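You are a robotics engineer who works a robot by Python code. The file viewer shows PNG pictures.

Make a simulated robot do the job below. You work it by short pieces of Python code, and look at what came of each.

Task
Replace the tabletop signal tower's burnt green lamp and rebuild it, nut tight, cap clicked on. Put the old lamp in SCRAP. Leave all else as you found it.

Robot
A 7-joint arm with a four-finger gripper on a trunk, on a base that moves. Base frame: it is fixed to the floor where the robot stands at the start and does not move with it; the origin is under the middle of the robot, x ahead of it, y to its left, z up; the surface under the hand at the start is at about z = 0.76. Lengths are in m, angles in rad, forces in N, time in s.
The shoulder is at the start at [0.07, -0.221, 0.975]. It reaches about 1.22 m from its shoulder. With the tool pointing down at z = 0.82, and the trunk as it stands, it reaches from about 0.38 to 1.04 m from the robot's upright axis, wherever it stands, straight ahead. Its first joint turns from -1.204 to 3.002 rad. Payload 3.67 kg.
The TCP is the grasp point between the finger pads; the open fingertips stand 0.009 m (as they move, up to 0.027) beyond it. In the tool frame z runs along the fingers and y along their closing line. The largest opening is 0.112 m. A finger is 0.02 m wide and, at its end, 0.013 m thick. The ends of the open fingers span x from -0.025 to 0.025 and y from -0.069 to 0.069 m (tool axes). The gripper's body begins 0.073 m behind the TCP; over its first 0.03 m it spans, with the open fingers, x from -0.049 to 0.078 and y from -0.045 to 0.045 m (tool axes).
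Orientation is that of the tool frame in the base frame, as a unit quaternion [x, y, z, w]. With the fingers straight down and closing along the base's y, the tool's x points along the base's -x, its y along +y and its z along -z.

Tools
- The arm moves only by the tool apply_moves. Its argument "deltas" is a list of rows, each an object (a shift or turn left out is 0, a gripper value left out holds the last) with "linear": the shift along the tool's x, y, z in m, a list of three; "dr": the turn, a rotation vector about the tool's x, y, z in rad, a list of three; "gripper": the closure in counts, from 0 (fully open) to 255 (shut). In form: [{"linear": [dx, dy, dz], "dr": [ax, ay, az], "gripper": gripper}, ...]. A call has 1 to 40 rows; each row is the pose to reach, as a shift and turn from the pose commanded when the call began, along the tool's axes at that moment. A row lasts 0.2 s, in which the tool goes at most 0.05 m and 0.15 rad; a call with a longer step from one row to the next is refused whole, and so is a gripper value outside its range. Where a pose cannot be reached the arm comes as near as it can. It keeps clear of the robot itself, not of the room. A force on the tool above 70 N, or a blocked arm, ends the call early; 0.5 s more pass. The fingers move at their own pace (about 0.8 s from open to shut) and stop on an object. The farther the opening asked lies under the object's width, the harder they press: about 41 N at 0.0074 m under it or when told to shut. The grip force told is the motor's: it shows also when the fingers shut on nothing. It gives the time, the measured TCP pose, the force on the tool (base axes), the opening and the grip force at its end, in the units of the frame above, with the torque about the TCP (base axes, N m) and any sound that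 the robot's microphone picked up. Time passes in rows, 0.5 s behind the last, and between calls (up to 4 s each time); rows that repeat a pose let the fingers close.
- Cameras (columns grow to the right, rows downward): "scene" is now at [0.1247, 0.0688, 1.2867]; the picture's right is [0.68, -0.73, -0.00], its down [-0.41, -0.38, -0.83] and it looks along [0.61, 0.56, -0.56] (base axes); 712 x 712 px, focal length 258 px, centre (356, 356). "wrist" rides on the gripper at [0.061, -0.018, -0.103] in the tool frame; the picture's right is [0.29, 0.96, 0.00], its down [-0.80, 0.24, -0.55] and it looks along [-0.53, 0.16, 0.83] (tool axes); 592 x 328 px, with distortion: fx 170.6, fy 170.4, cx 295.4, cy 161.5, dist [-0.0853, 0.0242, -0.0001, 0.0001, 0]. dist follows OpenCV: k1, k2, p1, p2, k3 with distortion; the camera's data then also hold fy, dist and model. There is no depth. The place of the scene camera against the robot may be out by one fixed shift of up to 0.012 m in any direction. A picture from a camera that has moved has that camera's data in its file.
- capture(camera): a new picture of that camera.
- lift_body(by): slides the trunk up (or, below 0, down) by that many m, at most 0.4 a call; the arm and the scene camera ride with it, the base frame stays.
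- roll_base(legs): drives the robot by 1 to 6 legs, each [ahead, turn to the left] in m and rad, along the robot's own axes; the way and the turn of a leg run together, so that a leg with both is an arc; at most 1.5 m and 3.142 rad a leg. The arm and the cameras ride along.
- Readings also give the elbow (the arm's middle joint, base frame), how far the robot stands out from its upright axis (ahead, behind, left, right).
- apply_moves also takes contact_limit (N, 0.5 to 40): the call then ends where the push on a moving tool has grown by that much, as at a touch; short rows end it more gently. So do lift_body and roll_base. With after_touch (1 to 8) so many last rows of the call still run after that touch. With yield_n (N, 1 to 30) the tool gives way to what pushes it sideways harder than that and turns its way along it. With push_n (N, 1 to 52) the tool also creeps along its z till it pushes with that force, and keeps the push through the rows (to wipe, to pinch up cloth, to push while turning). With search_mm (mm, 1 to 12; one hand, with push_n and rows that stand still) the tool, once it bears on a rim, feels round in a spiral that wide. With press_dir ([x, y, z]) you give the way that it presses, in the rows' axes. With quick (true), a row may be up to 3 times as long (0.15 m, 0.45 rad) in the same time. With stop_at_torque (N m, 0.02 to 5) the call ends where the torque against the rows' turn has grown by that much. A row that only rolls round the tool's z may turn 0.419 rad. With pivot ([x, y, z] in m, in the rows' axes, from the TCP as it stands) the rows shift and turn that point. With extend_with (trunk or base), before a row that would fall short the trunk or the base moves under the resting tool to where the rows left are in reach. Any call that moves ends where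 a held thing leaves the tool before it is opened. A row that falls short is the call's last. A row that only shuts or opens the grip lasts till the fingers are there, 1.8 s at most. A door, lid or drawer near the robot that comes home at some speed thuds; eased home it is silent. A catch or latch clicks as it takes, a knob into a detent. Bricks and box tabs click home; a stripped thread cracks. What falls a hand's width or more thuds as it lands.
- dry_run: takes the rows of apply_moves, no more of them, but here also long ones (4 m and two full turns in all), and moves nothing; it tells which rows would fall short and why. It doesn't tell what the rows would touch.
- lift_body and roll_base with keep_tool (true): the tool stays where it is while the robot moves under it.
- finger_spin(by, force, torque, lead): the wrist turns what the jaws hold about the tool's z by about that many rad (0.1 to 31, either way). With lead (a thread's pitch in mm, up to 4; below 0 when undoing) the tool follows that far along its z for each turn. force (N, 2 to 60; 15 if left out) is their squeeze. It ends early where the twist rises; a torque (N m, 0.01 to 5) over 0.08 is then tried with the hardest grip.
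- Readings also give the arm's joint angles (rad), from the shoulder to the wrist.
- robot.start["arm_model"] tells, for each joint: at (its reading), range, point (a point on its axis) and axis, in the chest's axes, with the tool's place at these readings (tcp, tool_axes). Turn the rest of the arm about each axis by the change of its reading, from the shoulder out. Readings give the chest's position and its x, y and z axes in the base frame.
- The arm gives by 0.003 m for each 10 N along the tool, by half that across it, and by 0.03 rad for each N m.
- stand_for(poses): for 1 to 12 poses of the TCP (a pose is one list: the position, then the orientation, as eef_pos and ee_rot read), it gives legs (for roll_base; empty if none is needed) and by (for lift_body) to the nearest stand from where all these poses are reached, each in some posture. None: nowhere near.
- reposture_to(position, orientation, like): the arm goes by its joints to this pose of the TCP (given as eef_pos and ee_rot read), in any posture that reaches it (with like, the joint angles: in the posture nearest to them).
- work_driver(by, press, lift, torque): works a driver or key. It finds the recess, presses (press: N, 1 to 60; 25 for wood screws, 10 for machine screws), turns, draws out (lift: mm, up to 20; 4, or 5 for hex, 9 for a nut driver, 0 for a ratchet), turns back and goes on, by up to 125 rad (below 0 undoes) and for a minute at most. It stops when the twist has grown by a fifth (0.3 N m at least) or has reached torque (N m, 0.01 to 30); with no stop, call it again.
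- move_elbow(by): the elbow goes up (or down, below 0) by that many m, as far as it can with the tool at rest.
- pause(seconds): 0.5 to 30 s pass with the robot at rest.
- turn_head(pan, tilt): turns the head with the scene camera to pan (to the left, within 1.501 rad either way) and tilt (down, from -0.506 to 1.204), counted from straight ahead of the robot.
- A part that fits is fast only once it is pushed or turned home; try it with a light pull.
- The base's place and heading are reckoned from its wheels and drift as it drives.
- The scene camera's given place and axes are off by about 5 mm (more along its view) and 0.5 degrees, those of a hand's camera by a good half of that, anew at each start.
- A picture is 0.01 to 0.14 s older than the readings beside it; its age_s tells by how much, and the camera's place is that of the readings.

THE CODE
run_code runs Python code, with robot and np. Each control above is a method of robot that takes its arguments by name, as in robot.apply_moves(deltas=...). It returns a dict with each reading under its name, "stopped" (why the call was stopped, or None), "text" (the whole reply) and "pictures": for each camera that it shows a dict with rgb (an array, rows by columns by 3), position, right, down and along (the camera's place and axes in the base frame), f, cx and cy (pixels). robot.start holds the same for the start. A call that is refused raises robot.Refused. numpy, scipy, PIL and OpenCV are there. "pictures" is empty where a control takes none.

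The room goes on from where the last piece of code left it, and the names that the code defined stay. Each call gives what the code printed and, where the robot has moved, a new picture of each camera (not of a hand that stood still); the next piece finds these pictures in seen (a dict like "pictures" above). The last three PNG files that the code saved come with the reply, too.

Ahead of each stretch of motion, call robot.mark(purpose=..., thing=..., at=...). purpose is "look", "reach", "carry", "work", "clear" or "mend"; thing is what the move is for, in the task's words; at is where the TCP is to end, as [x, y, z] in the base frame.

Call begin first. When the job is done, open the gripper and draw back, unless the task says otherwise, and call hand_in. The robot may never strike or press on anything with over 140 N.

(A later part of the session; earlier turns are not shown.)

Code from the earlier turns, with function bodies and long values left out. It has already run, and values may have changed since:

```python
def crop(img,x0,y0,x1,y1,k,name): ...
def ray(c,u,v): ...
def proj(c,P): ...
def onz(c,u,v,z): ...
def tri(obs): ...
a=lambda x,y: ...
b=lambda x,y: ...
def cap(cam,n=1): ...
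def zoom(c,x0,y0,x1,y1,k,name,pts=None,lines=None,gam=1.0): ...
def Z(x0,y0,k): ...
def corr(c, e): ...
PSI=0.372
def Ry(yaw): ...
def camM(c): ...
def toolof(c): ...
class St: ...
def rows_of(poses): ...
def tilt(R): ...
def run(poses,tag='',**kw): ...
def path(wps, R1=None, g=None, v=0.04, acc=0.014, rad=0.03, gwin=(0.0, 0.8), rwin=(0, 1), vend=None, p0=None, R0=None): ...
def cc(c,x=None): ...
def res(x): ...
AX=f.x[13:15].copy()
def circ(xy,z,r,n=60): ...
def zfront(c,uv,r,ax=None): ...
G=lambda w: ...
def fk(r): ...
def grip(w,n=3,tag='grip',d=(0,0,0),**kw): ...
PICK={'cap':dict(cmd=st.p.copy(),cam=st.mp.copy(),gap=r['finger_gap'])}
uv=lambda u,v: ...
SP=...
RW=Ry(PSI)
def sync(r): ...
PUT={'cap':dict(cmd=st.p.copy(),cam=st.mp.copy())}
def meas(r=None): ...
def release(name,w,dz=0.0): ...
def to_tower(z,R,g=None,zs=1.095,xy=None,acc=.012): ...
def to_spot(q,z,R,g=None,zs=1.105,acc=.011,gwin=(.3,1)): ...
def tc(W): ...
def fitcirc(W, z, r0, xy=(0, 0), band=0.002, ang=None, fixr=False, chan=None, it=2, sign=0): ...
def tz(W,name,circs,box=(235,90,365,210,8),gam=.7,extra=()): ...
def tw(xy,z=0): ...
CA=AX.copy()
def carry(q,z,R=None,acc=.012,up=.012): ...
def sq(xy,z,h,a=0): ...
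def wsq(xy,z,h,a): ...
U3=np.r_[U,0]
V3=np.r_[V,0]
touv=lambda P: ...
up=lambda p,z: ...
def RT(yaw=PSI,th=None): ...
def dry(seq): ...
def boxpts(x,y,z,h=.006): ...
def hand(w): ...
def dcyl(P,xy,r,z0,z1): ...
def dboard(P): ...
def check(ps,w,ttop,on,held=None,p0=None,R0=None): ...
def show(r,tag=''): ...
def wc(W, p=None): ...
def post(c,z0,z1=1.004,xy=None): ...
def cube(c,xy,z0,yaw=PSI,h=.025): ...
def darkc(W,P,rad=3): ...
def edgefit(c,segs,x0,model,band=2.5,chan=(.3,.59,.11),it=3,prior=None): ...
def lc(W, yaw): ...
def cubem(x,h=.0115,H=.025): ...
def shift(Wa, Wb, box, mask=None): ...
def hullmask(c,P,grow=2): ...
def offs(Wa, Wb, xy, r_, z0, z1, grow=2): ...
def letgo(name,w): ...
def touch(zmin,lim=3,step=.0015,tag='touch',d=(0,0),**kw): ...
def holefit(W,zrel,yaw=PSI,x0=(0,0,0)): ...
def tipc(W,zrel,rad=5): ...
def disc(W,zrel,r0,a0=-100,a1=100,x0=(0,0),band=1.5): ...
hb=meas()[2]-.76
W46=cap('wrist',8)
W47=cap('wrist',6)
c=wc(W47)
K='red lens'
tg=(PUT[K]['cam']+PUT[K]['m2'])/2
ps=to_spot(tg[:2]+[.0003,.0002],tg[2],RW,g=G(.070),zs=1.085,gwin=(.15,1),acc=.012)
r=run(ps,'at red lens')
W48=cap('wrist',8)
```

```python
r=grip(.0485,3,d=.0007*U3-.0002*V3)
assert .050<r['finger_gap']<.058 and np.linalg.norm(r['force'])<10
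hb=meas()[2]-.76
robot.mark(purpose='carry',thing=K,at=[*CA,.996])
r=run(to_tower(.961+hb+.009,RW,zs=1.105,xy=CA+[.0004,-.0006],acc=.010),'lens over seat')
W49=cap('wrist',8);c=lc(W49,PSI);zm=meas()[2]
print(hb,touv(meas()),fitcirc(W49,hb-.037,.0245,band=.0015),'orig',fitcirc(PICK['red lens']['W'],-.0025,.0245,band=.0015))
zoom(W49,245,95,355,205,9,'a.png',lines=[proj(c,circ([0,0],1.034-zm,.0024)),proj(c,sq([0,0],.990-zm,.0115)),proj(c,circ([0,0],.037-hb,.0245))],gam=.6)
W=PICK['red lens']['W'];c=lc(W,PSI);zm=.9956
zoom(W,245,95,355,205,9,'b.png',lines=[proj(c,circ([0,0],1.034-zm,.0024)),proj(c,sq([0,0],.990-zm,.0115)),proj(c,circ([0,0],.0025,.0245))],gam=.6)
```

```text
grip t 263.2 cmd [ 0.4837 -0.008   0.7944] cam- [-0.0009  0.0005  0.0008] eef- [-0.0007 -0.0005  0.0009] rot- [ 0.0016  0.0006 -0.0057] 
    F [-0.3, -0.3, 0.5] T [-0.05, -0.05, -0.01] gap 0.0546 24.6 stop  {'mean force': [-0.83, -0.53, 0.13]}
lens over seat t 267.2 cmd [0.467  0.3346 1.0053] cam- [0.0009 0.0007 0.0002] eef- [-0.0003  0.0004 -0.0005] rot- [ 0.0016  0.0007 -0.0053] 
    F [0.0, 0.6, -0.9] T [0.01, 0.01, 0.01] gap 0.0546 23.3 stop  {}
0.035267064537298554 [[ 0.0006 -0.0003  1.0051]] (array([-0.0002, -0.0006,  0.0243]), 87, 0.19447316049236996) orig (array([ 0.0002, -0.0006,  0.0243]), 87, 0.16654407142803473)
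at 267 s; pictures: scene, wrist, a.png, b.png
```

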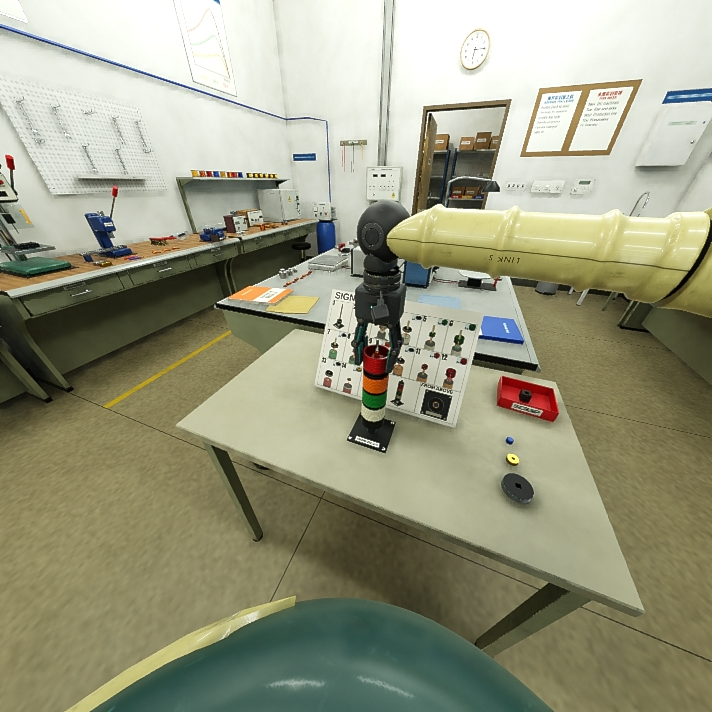

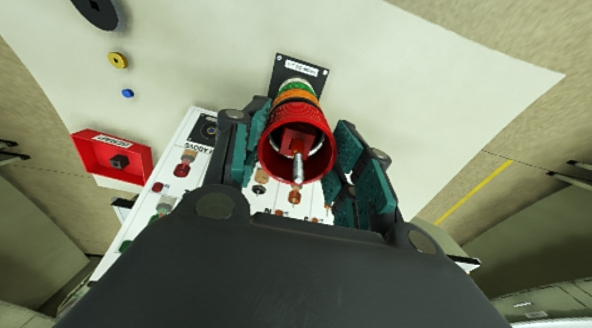

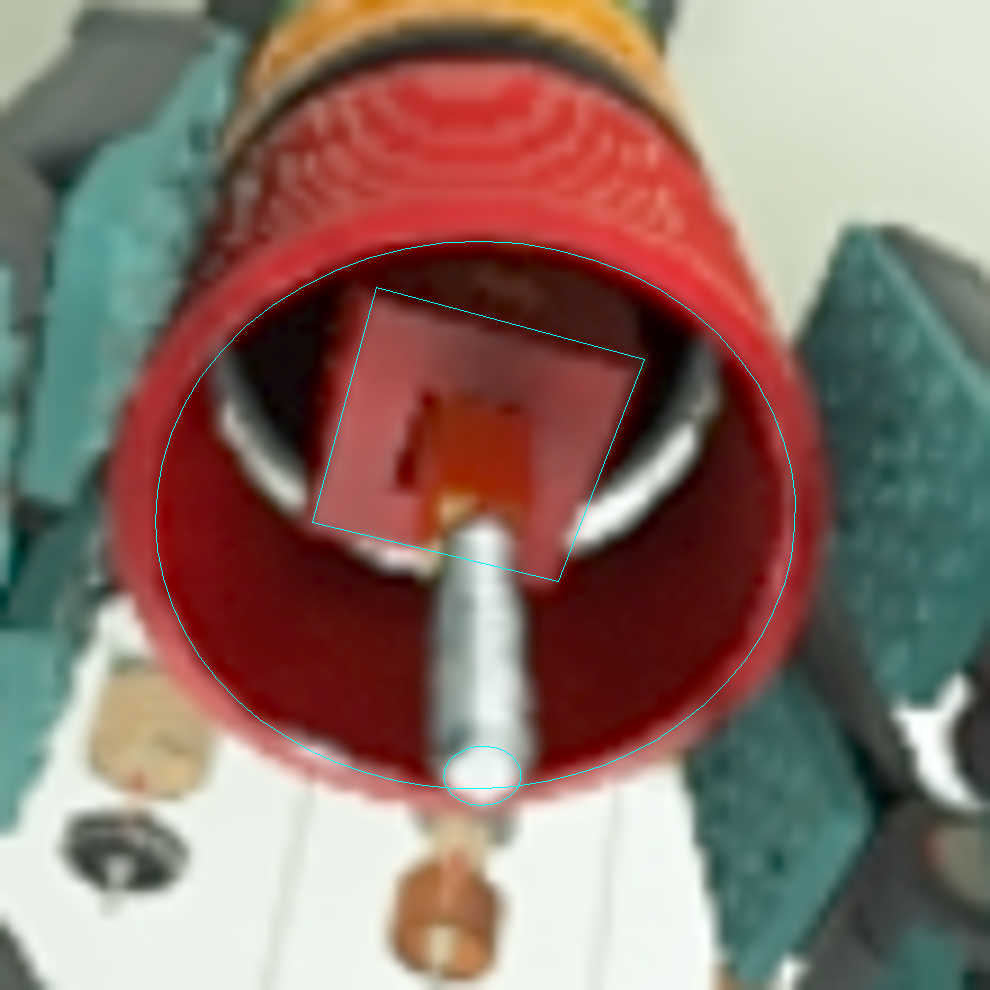

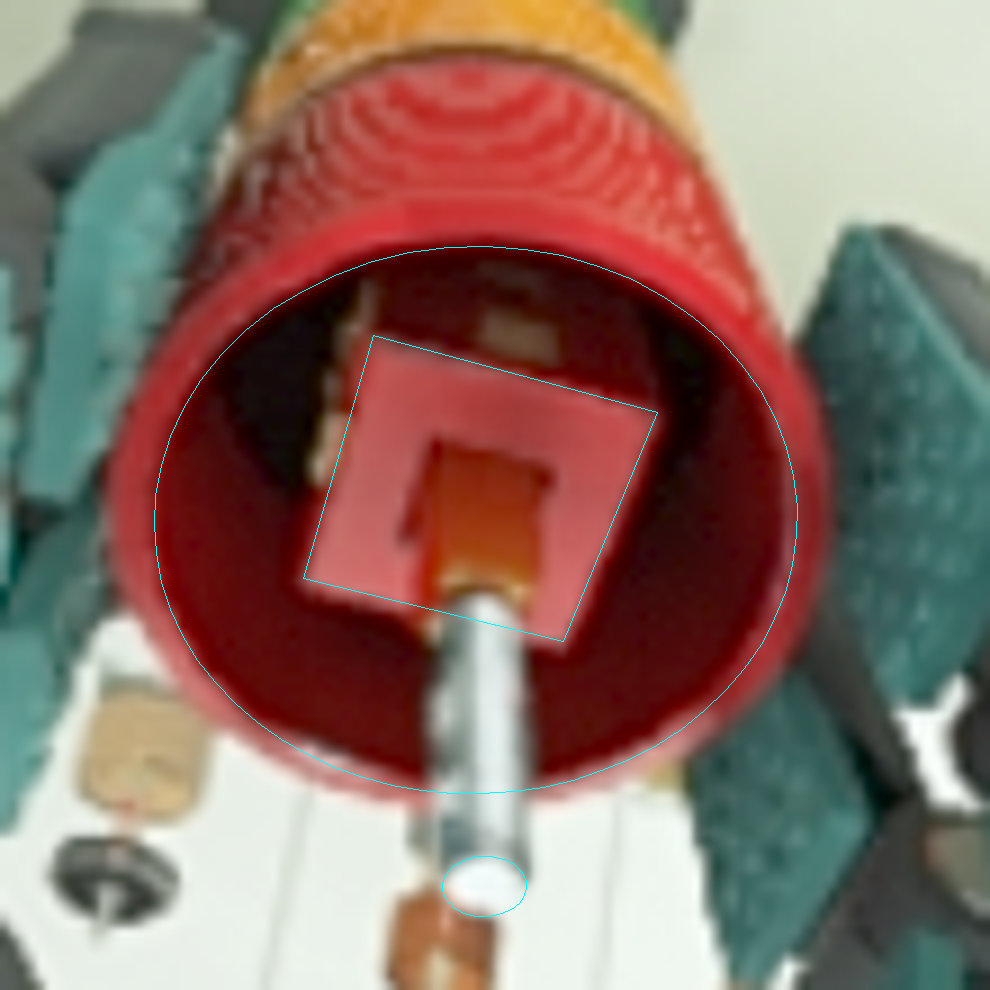

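```python
r=touch(.961+hb-.005,lim=5,d=(-.0002,0))
print('lens bottom',meas()[2]-hb)
W50=cap('wrist',6);zoom(W50,245,95,355,205,9,'a.png',gam=.6)
S50=cap('scene',2);zoom(S50,345,315,410,420,10,'b.png',gam=.6)
```

```text
touch t 269.6 cmd [0.4668 0.3345 0.9913] cam- [-0.0004 -0.0003  0.0052] eef- [-0.0003 -0.0013  0.006 ] rot- [ 0.0011  0.     -0.0052] 
    F [0.1, 0.5, 1.4] T [-0.01, -0.01, -0.01] gap 0.0546 23.4 stop stopped in row 9: the force on the tool changed by as much as was asked; the commanded pose now lies on the row's line, as far along as the tool got {}
   synced [0.4668 0.3345 0.9965]
lens bottom 0.9616035473209454
at 270 s; pictures: scene, wrist, a.png, b.png
```

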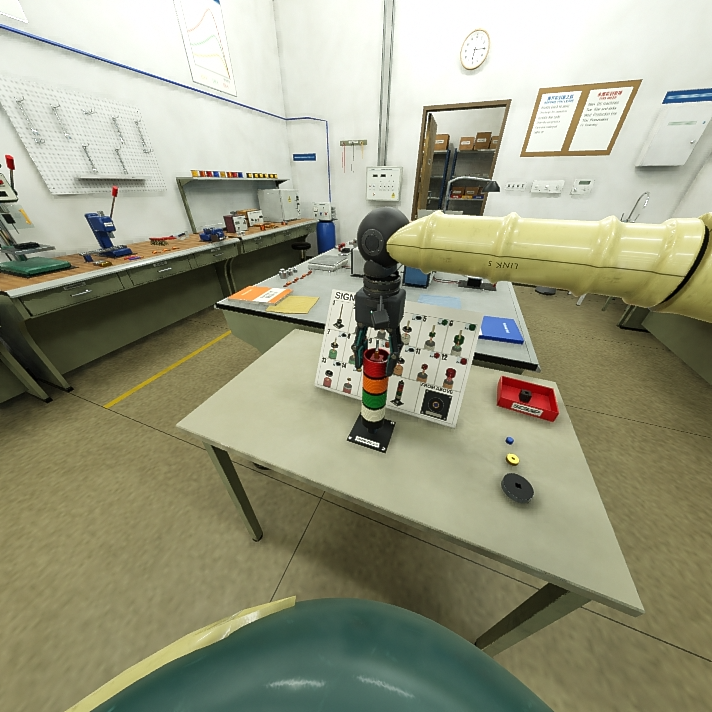

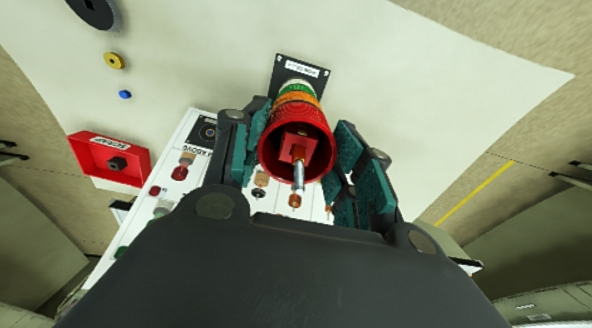

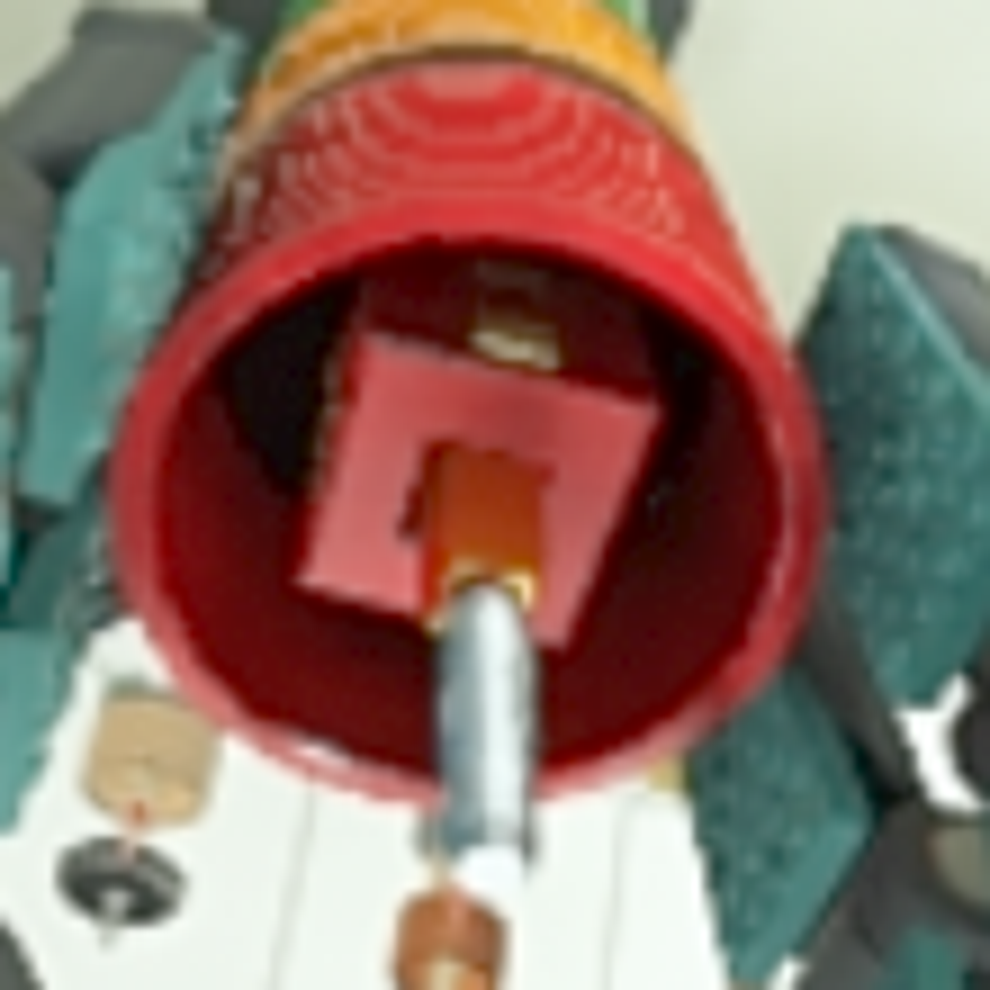

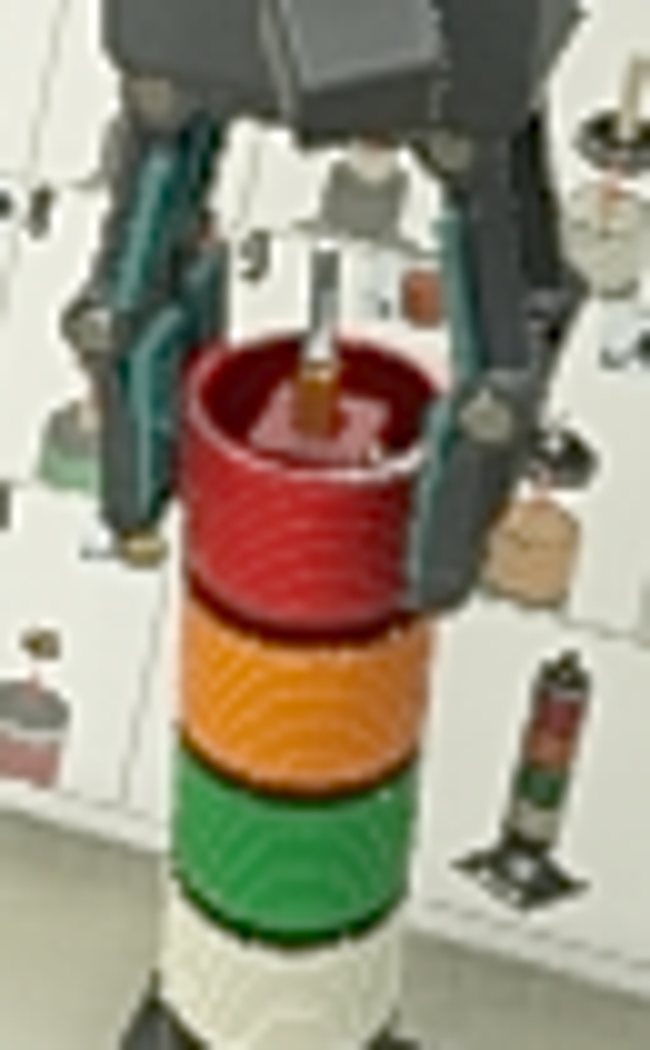

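```python
letgo(K,.070)
K='top cover';tg=(PUT[K]['cam']+PUT[K]['m2'])/2;print(tg)
robot.mark(purpose='reach',thing=K,at=tg.tolist())
ps=to_spot(tg[:2]+[.0008,.0003],tg[2]-.0003,RW,zs=1.085,acc=.012)
r=run(ps,'at cover')
W51=cap('wrist',8)
o=offs(PUT[K]['W'],W51,SP['cover'],.028,.764,.778)
print(holefit(W51,.778-meas()[2]),holefit(PUT[K]['Wheld'],-.0148))
zoom(W51,245,90,355,200,8,'a.png',gam=.6)
```

```text
open t 270.3 cmd [0.4668 0.3345 0.9965] cam- [-0.0002 -0.0004 -0.0002] eef- [-0.0001 -0.0013  0.0006] rot- [ 0.001   0.0004 -0.0052] 
    F [0.3, 0.1, 0.4] T [-0.03, 0.02, 0.0] gap 0.0701 0.0 stop  {'mean force': [-0.07, -0.33, 0.22]}
[0.5519 0.019  0.7928]
at cover t 274.2 cmd [0.5527 0.0193 0.7925] cam- [-0.0018 -0.0007  0.0016] eef- [-0.0018 -0.0002 -0.0002] rot- [ 0.0012  0.0014 -0.0075] 
    F [0.6, -0.6, 0.1] T [0.0, 0.01, 0.0] gap 0.0701 0.1 stop  {}
   px [-1.1535  0.097 ] res 1.17 move [ 0.0006 -0.0007  0.    ] u,v 0.0003404779409559219 -0.0008554477169790484
(array([ 0.001 , -0.0007,  0.    ,  0.0051]), 32, 0.16220784317549744) (array([0.0002, 0.0001, 0.0225, 0.0047]), 30, 0.14798848996982472)
at 274 s; pictures: scene, wrist, a.png
```

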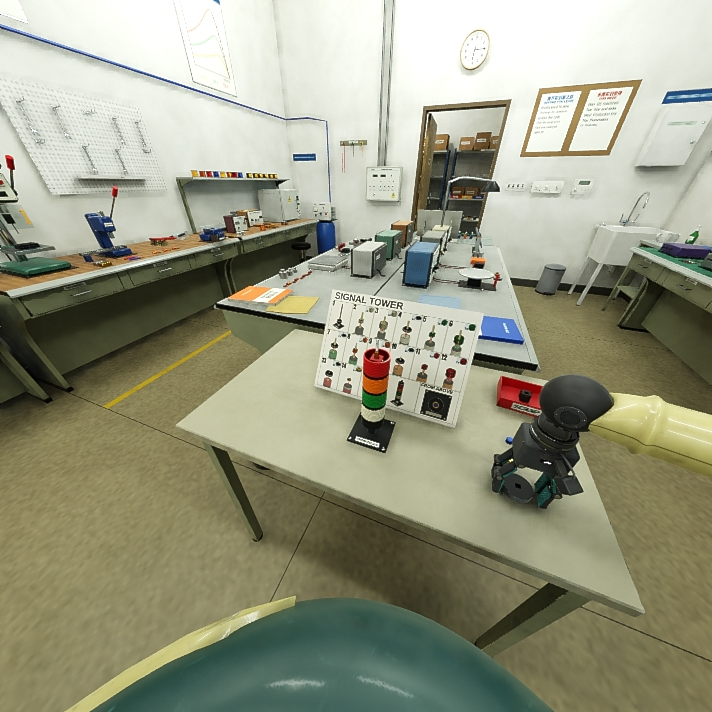

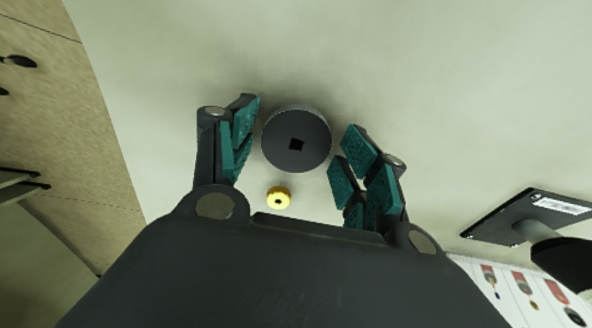

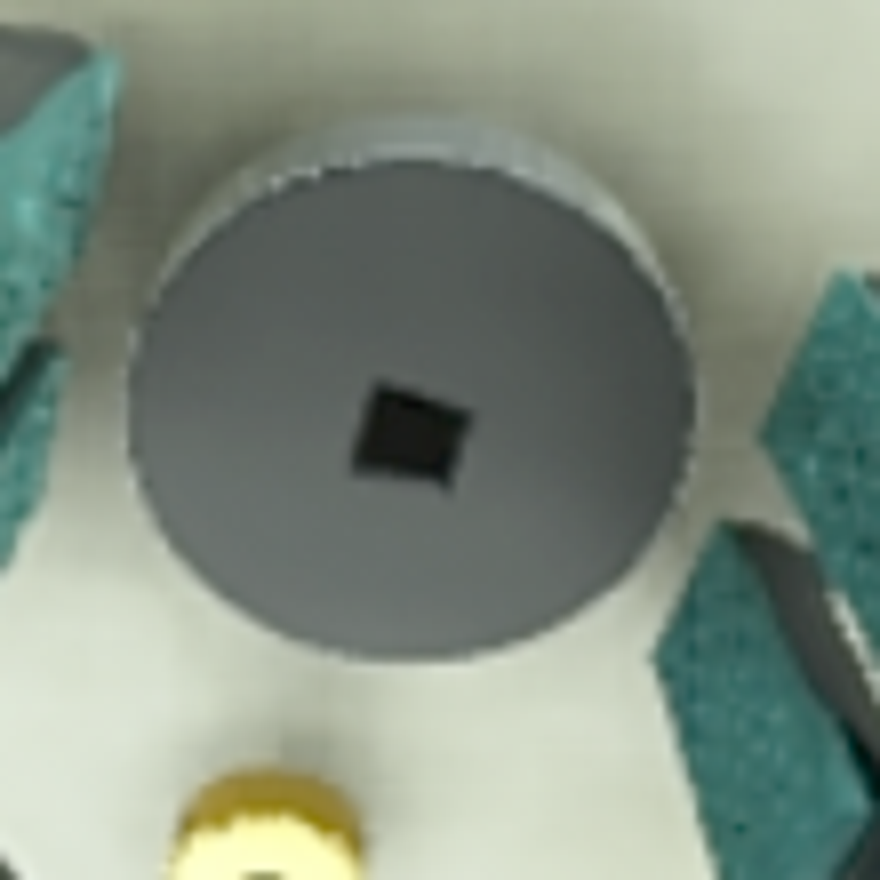

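```python
r=grip(.0485,3,d=.0006*U3-.0007*V3)
assert .050<r['finger_gap']<.058 and np.linalg.norm(r['force'])<10
hb=meas()[2]-.76
W52=cap('wrist',8);print(hb,holefit(W52,.018-hb))
robot.mark(purpose='carry',thing=K,at=[*CA,1.026])
r=run(to_tower(1.034+hb+.006,RW,zs=1.108,xy=CA+[.0001,-.0006],acc=.011),'cover over rod')
W53=cap('wrist',8);c=wc(W53);print(touv(meas()))
zoom(W53,255,70,345,180,9,'a.png',lines=post(c,.99,1.006)+[proj(c,circ(AX,.998,r_)) for r_ in(.0244,.0278)],gam=.6)
```

```text
grip t 275.3 cmd [0.5535 0.0189 0.7925] cam- [-0.0006  0.0003  0.0013] eef- [-0.0006 -0.0007  0.    ] rot- [ 0.003  -0.0009 -0.0046] 
    F [0.1, 0.6, 0.9] T [0.0, -0.01, -0.02] gap 0.0552 24.2 stop  {'mean force': [-0.46, 0.16, 1.15]}
0.0331322185778109 (array([ 0.0008, -0.0004, -0.0198,  0.0051]), 33, 0.1888242689443926)
cover over rod t 279.0 cmd [0.4667 0.3346 1.0731] cam- [ 0.0007  0.0003 -0.0011] eef- [ 0.0001  0.001  -0.0008] rot- [ 0.0007 -0.0011 -0.0055] 
    F [-0.8, -0.6, 0.0] T [0.0, 0.0, -0.02] gap 0.0552 24.8 stop  {}
[[ 0.0005 -0.0001  1.0721]]
at 279 s; pictures: scene, wrist, a.png
```

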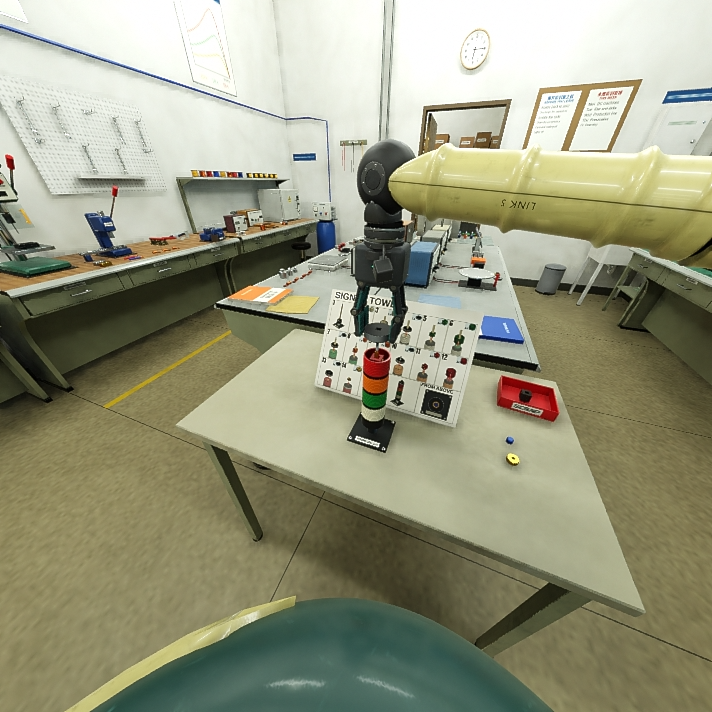

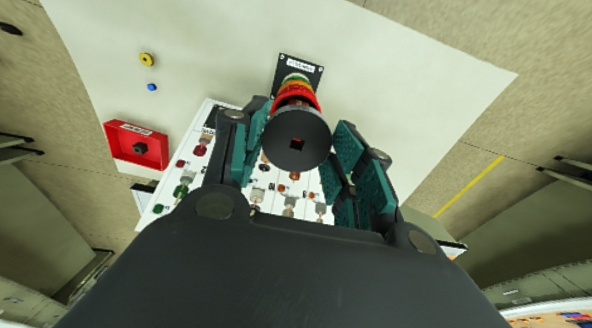

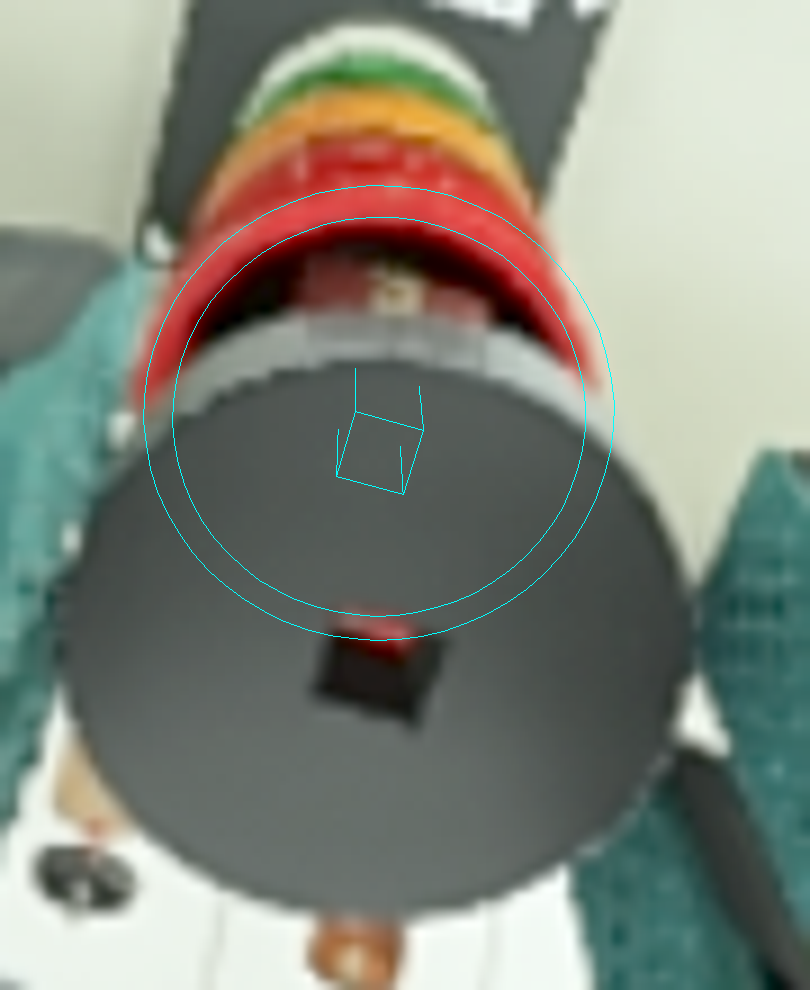

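```python
r=touch(.993+hb-.004,lim=5,step=.0028,tag='thread',d=(-.0004,-.0004))
print('cover bottom',meas()[2]-hb)
W54=cap('wrist',8);tz(W54,'a.png',[(.0148,[0,0,.0275])])
S54=cap('scene',2);zoom(S54,350,315,405,385,13,'b.png',gam=.7)
```

```text
thread t 283.3 cmd [0.4664 0.334  1.0221] cam- [0.001  0.0006 0.005 ] eef- [0.0003 0.0002 0.004 ] rot- [ 0.0017 -0.0008 -0.0064] 
    F [-0.3, -0.7, 0.7] T [-0.04, -0.06, 0.03] gap 0.0552 24.1 stop stopped in row 19: the force on the tool changed by as much as was asked; the commanded pose now lies on the row's line, as far along as the tool got {}
   synced [0.4664 0.334  1.0264]
cover bottom 0.993471481070578
at 283 s; pictures: scene, wrist, a.png, b.png
```

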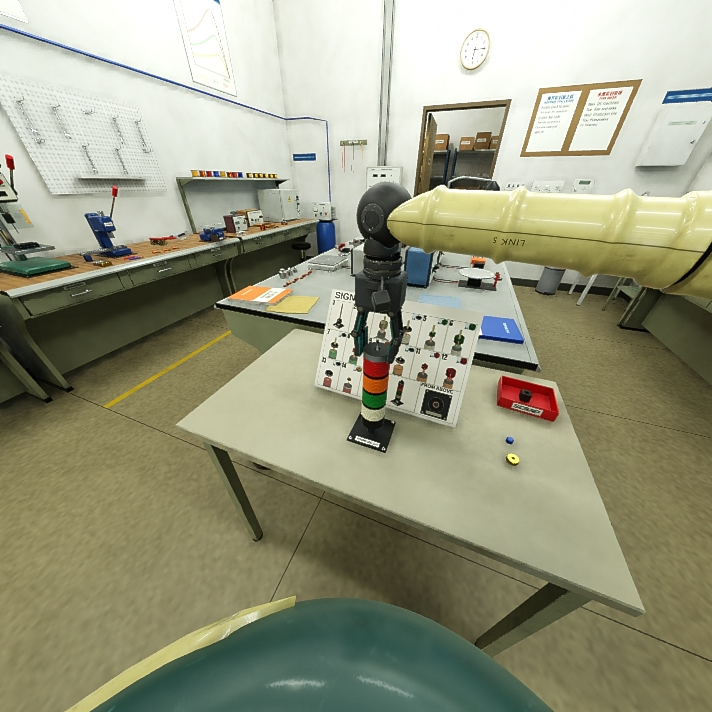

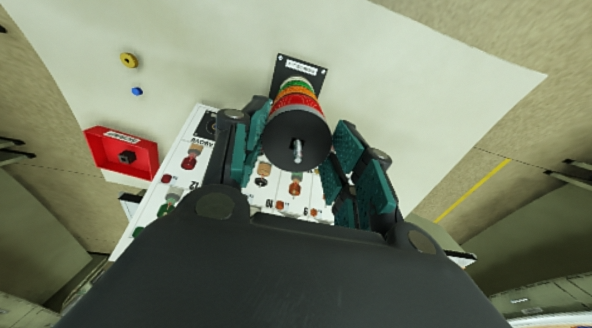

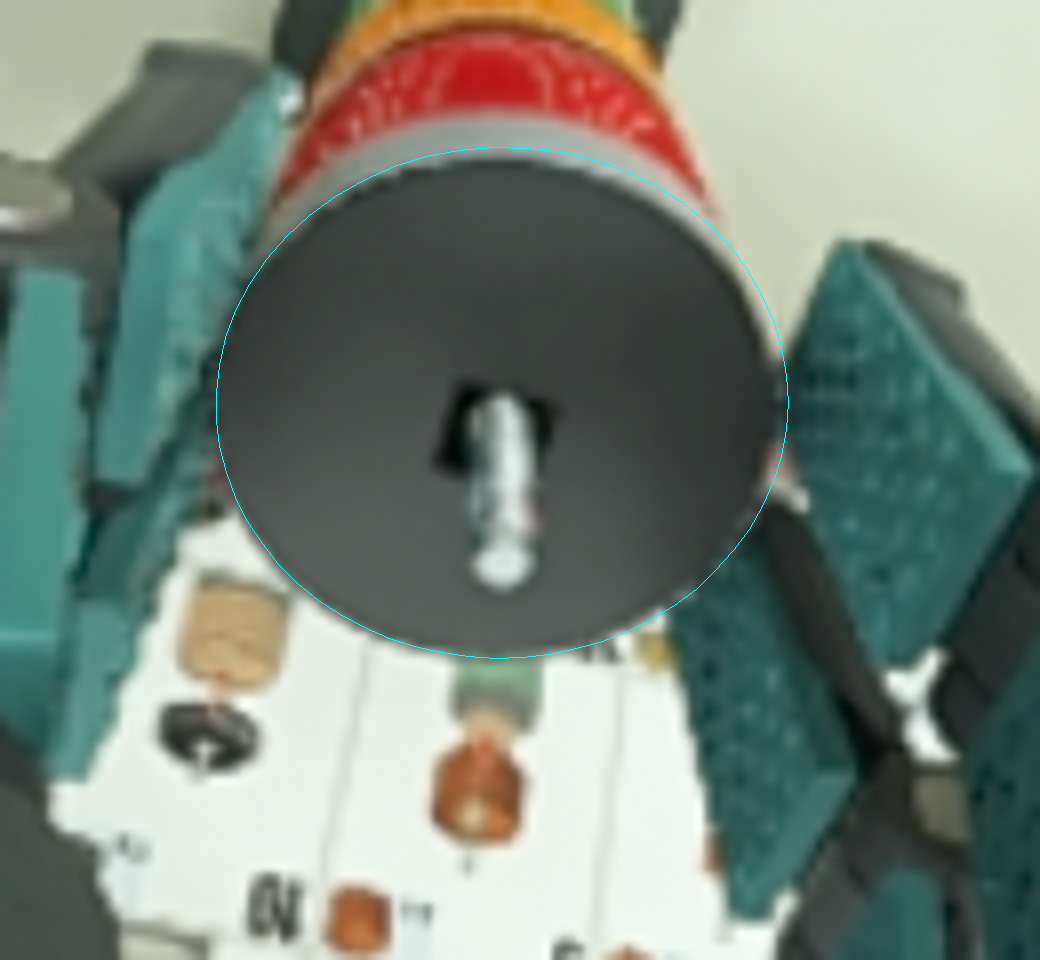

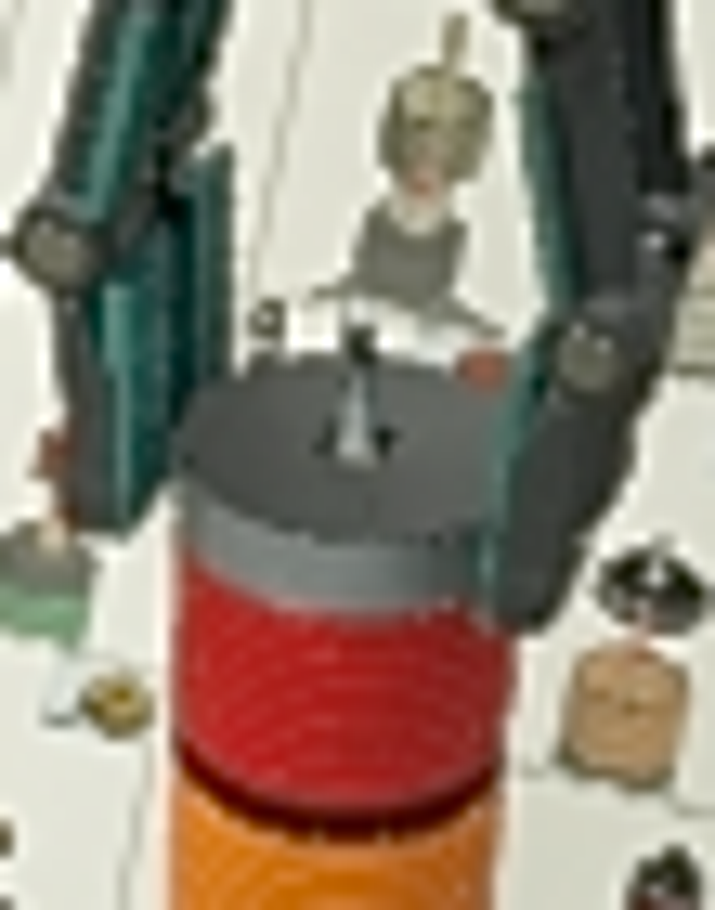

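```python
letgo(K,.070)
K='nut';tg=(PUT[K]['cam']+PUT[K]['m2'])/2;print(tg)
robot.mark(purpose='reach',thing=K,at=[*tg[:2],.790])
ps=to_spot(tg[:2]+[.0008,-.0003],.7897,RW,g=G(.040),zs=1.085,acc=.012)
r=run(ps,'at nut')
W55=cap('wrist',8)
f1=fitcirc(W55,meas()[2]-.772,.0035,band=.002);print(f1)
tz(W55,'a.png',[(meas()[2]-.772,f1[0])],box=(255,100,340,180,11))
```

```text
open t 284.0 cmd [0.4664 0.334  1.0264] cam- [0.0012 0.0006 0.0006] eef- [ 0.0005  0.0002 -0.0005] rot- [ 0.0017 -0.0005 -0.0064] 
    F [-0.4, 0.0, -0.1] T [-0.03, -0.01, 0.0] gap 0.07 0.1 stop  {'mean force': [0.24, -0.02, 0.06]}
[0.6181 0.0458 0.7911]
at nut t 287.6 cmd [0.6189 0.0455 0.7897] cam- [-0.001  -0.0014  0.0015] eef- [-0.0003 -0.0009  0.0004] rot- [ 0.0022  0.0015 -0.0044] 
    F [0.2, 0.1, 0.0] T [0.0, 0.03, 0.01] gap 0.0398 0.1 stop  {}
(array([-0.0005,  0.0008,  0.0036]), 90, 0.10347011643485116)
at 288 s; pictures: scene, wrist, a.png
```

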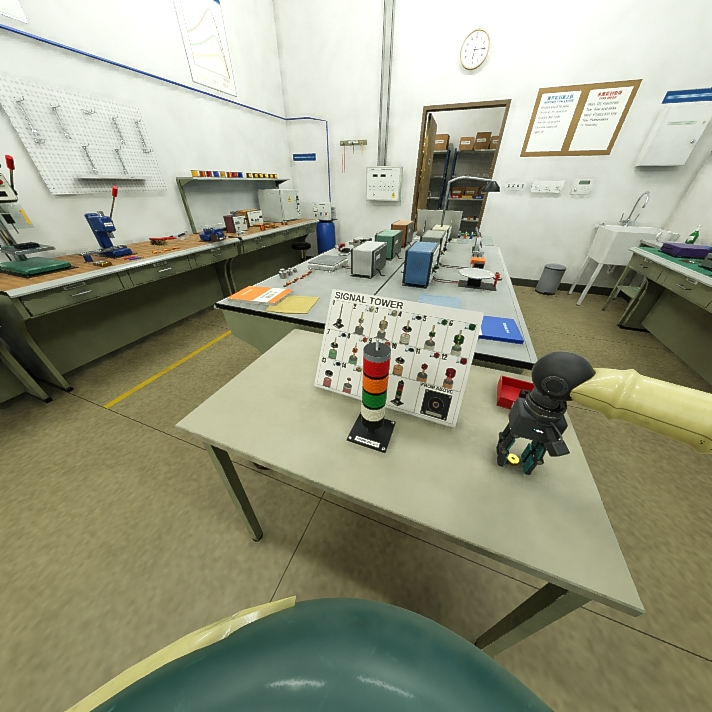

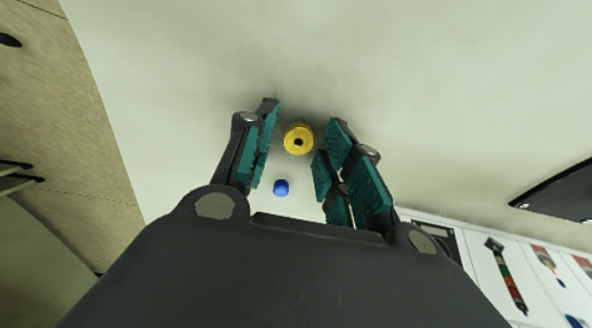

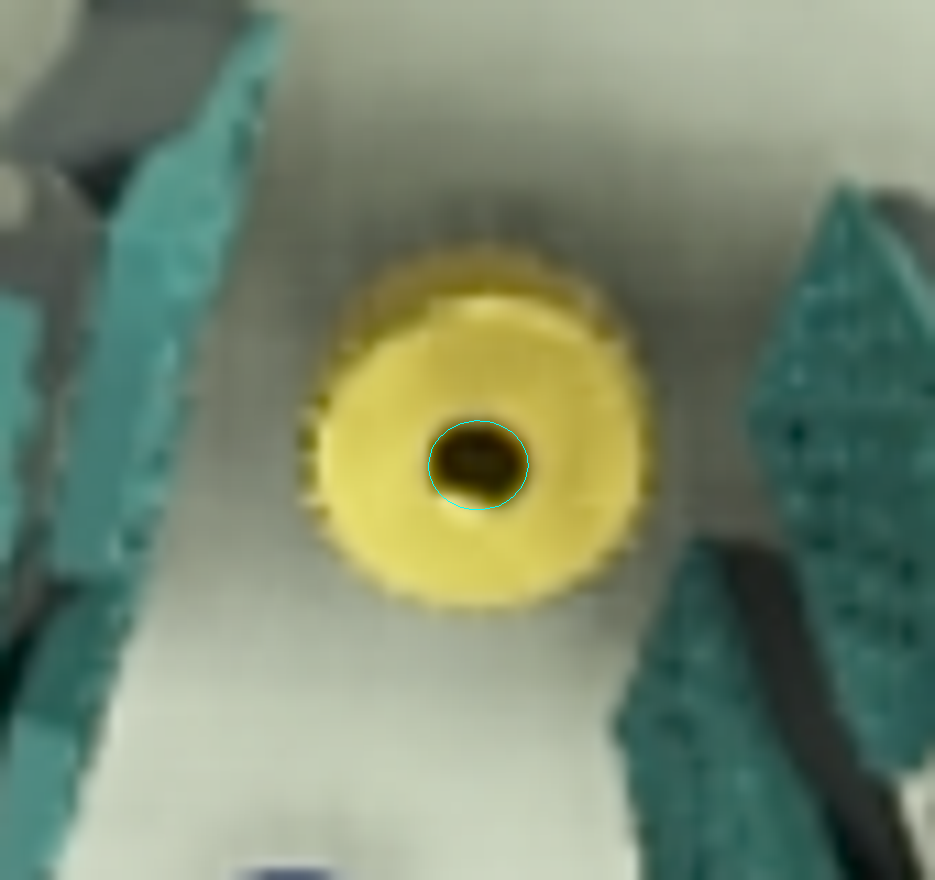

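```python
r=grip(.0175,3,d=tw(f1[0]))
assert .020<r['finger_gap']<.027 and np.linalg.norm(r['force'])<10
hb=meas()[2]-.76
W56=cap('wrist',8);print(hb,fitcirc(W56,hb-.012,.0035,band=.002))
robot.mark(purpose='carry',thing=K,at=[*CA,1.046])
r=run(to_tower(1.034+hb+.005,RW,zs=1.105,xy=CA+[-.0002,-.0010],acc=.011),'nut over rod')
W57=cap('wrist',8);c=lc(W57,PSI);zm=meas()[2];print(touv(meas()))
zoom(W57,255,75,345,175,9,'a.png',lines=[proj(c,circ([0,0],1.011-zm,.0275)),proj(c,sq([0,0],1.011-zm,.005))],gam=.6)
S57=cap('scene',2);zoom(S57,355,305,400,370,13,'b.png',gam=.7)
```

```text
grip t 288.7 cmd [0.6188 0.0465 0.7897] cam- [-0.0014  0.0001  0.0008] eef- [-0.0018 -0.0002  0.0019] rot- [ 0.0011 -0.0004 -0.005 ] 
    F [-0.5, 0.1, -0.4] T [0.02, 0.01, 0.02] gap 0.0226 23.4 stop  {'mean force': [0.06, 0.1, 0.0]}
0.03103160799115212 (array([-0.0011,  0.0002,  0.0037]), 90, 0.10163714301877208)
nut over rod t 292.4 cmd [0.4664 0.3342 1.07  ] cam- [-0.0013  0.0003 -0.0006] eef- [ 0.0007 -0.0002 -0.0007] rot- [ 0.0014 -0.0002 -0.0053] 
    F [0.8, -0.7, -0.7] T [0.01, -0.03, -0.01] gap 0.0226 23.3 stop  {}
[[-0.0008 -0.0007  1.0694]]
at 292 s; pictures: scene, wrist, a.png, b.png
```

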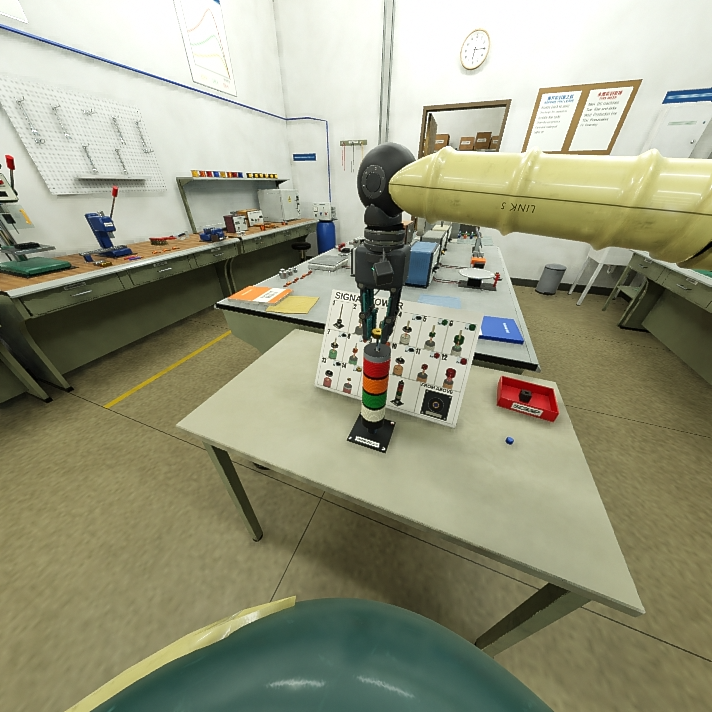

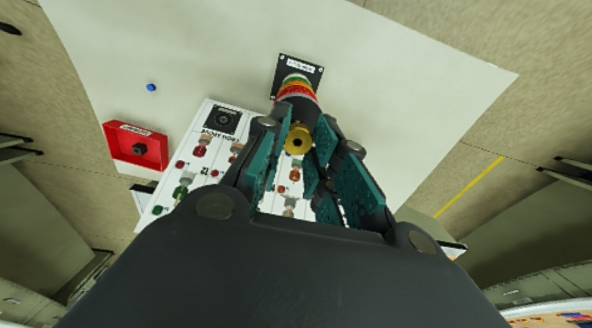

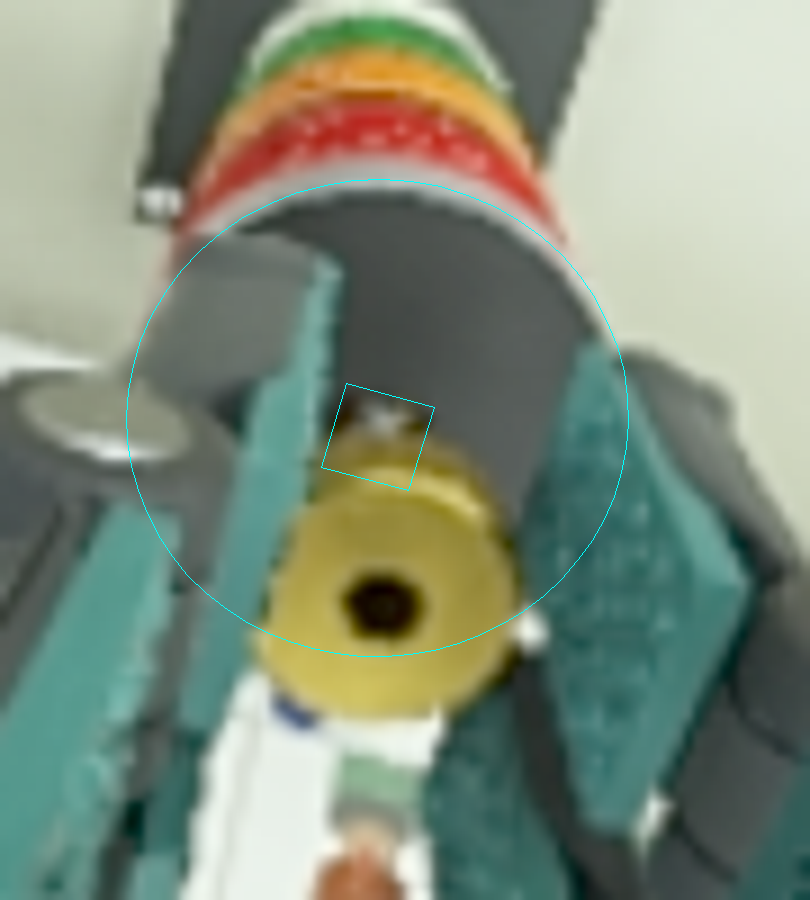

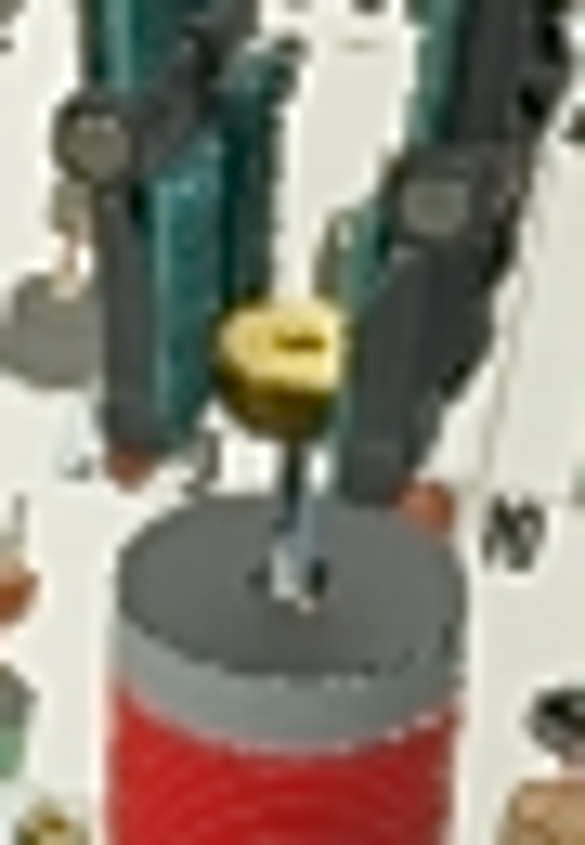

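```python
r=touch(1.011+hb,lim=4,step=.002,tag='nut down',d=(0,-.0001))
print('nut bottom',meas()[2]-hb)
W58=cap('wrist',8);zoom(W58,255,95,345,185,9,'a.png',gam=.6)
S58=cap('scene',2);zoom(S58,355,305,400,370,13,'b.png',gam=.7)
```

```text
nut down t 294.1 cmd [0.4664 0.3341 1.042 ] cam- [0.0012 0.0012 0.0216] eef- [0.0004 0.0024 0.0211] rot- [ 0.0028 -0.0003 -0.0037] 
    F [1.0, 0.1, -0.3] T [-0.01, 0.01, 0.0] gap 0.0226 23.6 stop stopped in row 6: the force on the tool changed by as much as was asked; the commanded pose now lies on the row's line, as far along as the tool got {}
   synced [0.4664 0.3341 1.0635]
nut bottom 1.0323320239310105
at 294 s; pictures: scene, wrist, a.png, b.png
```

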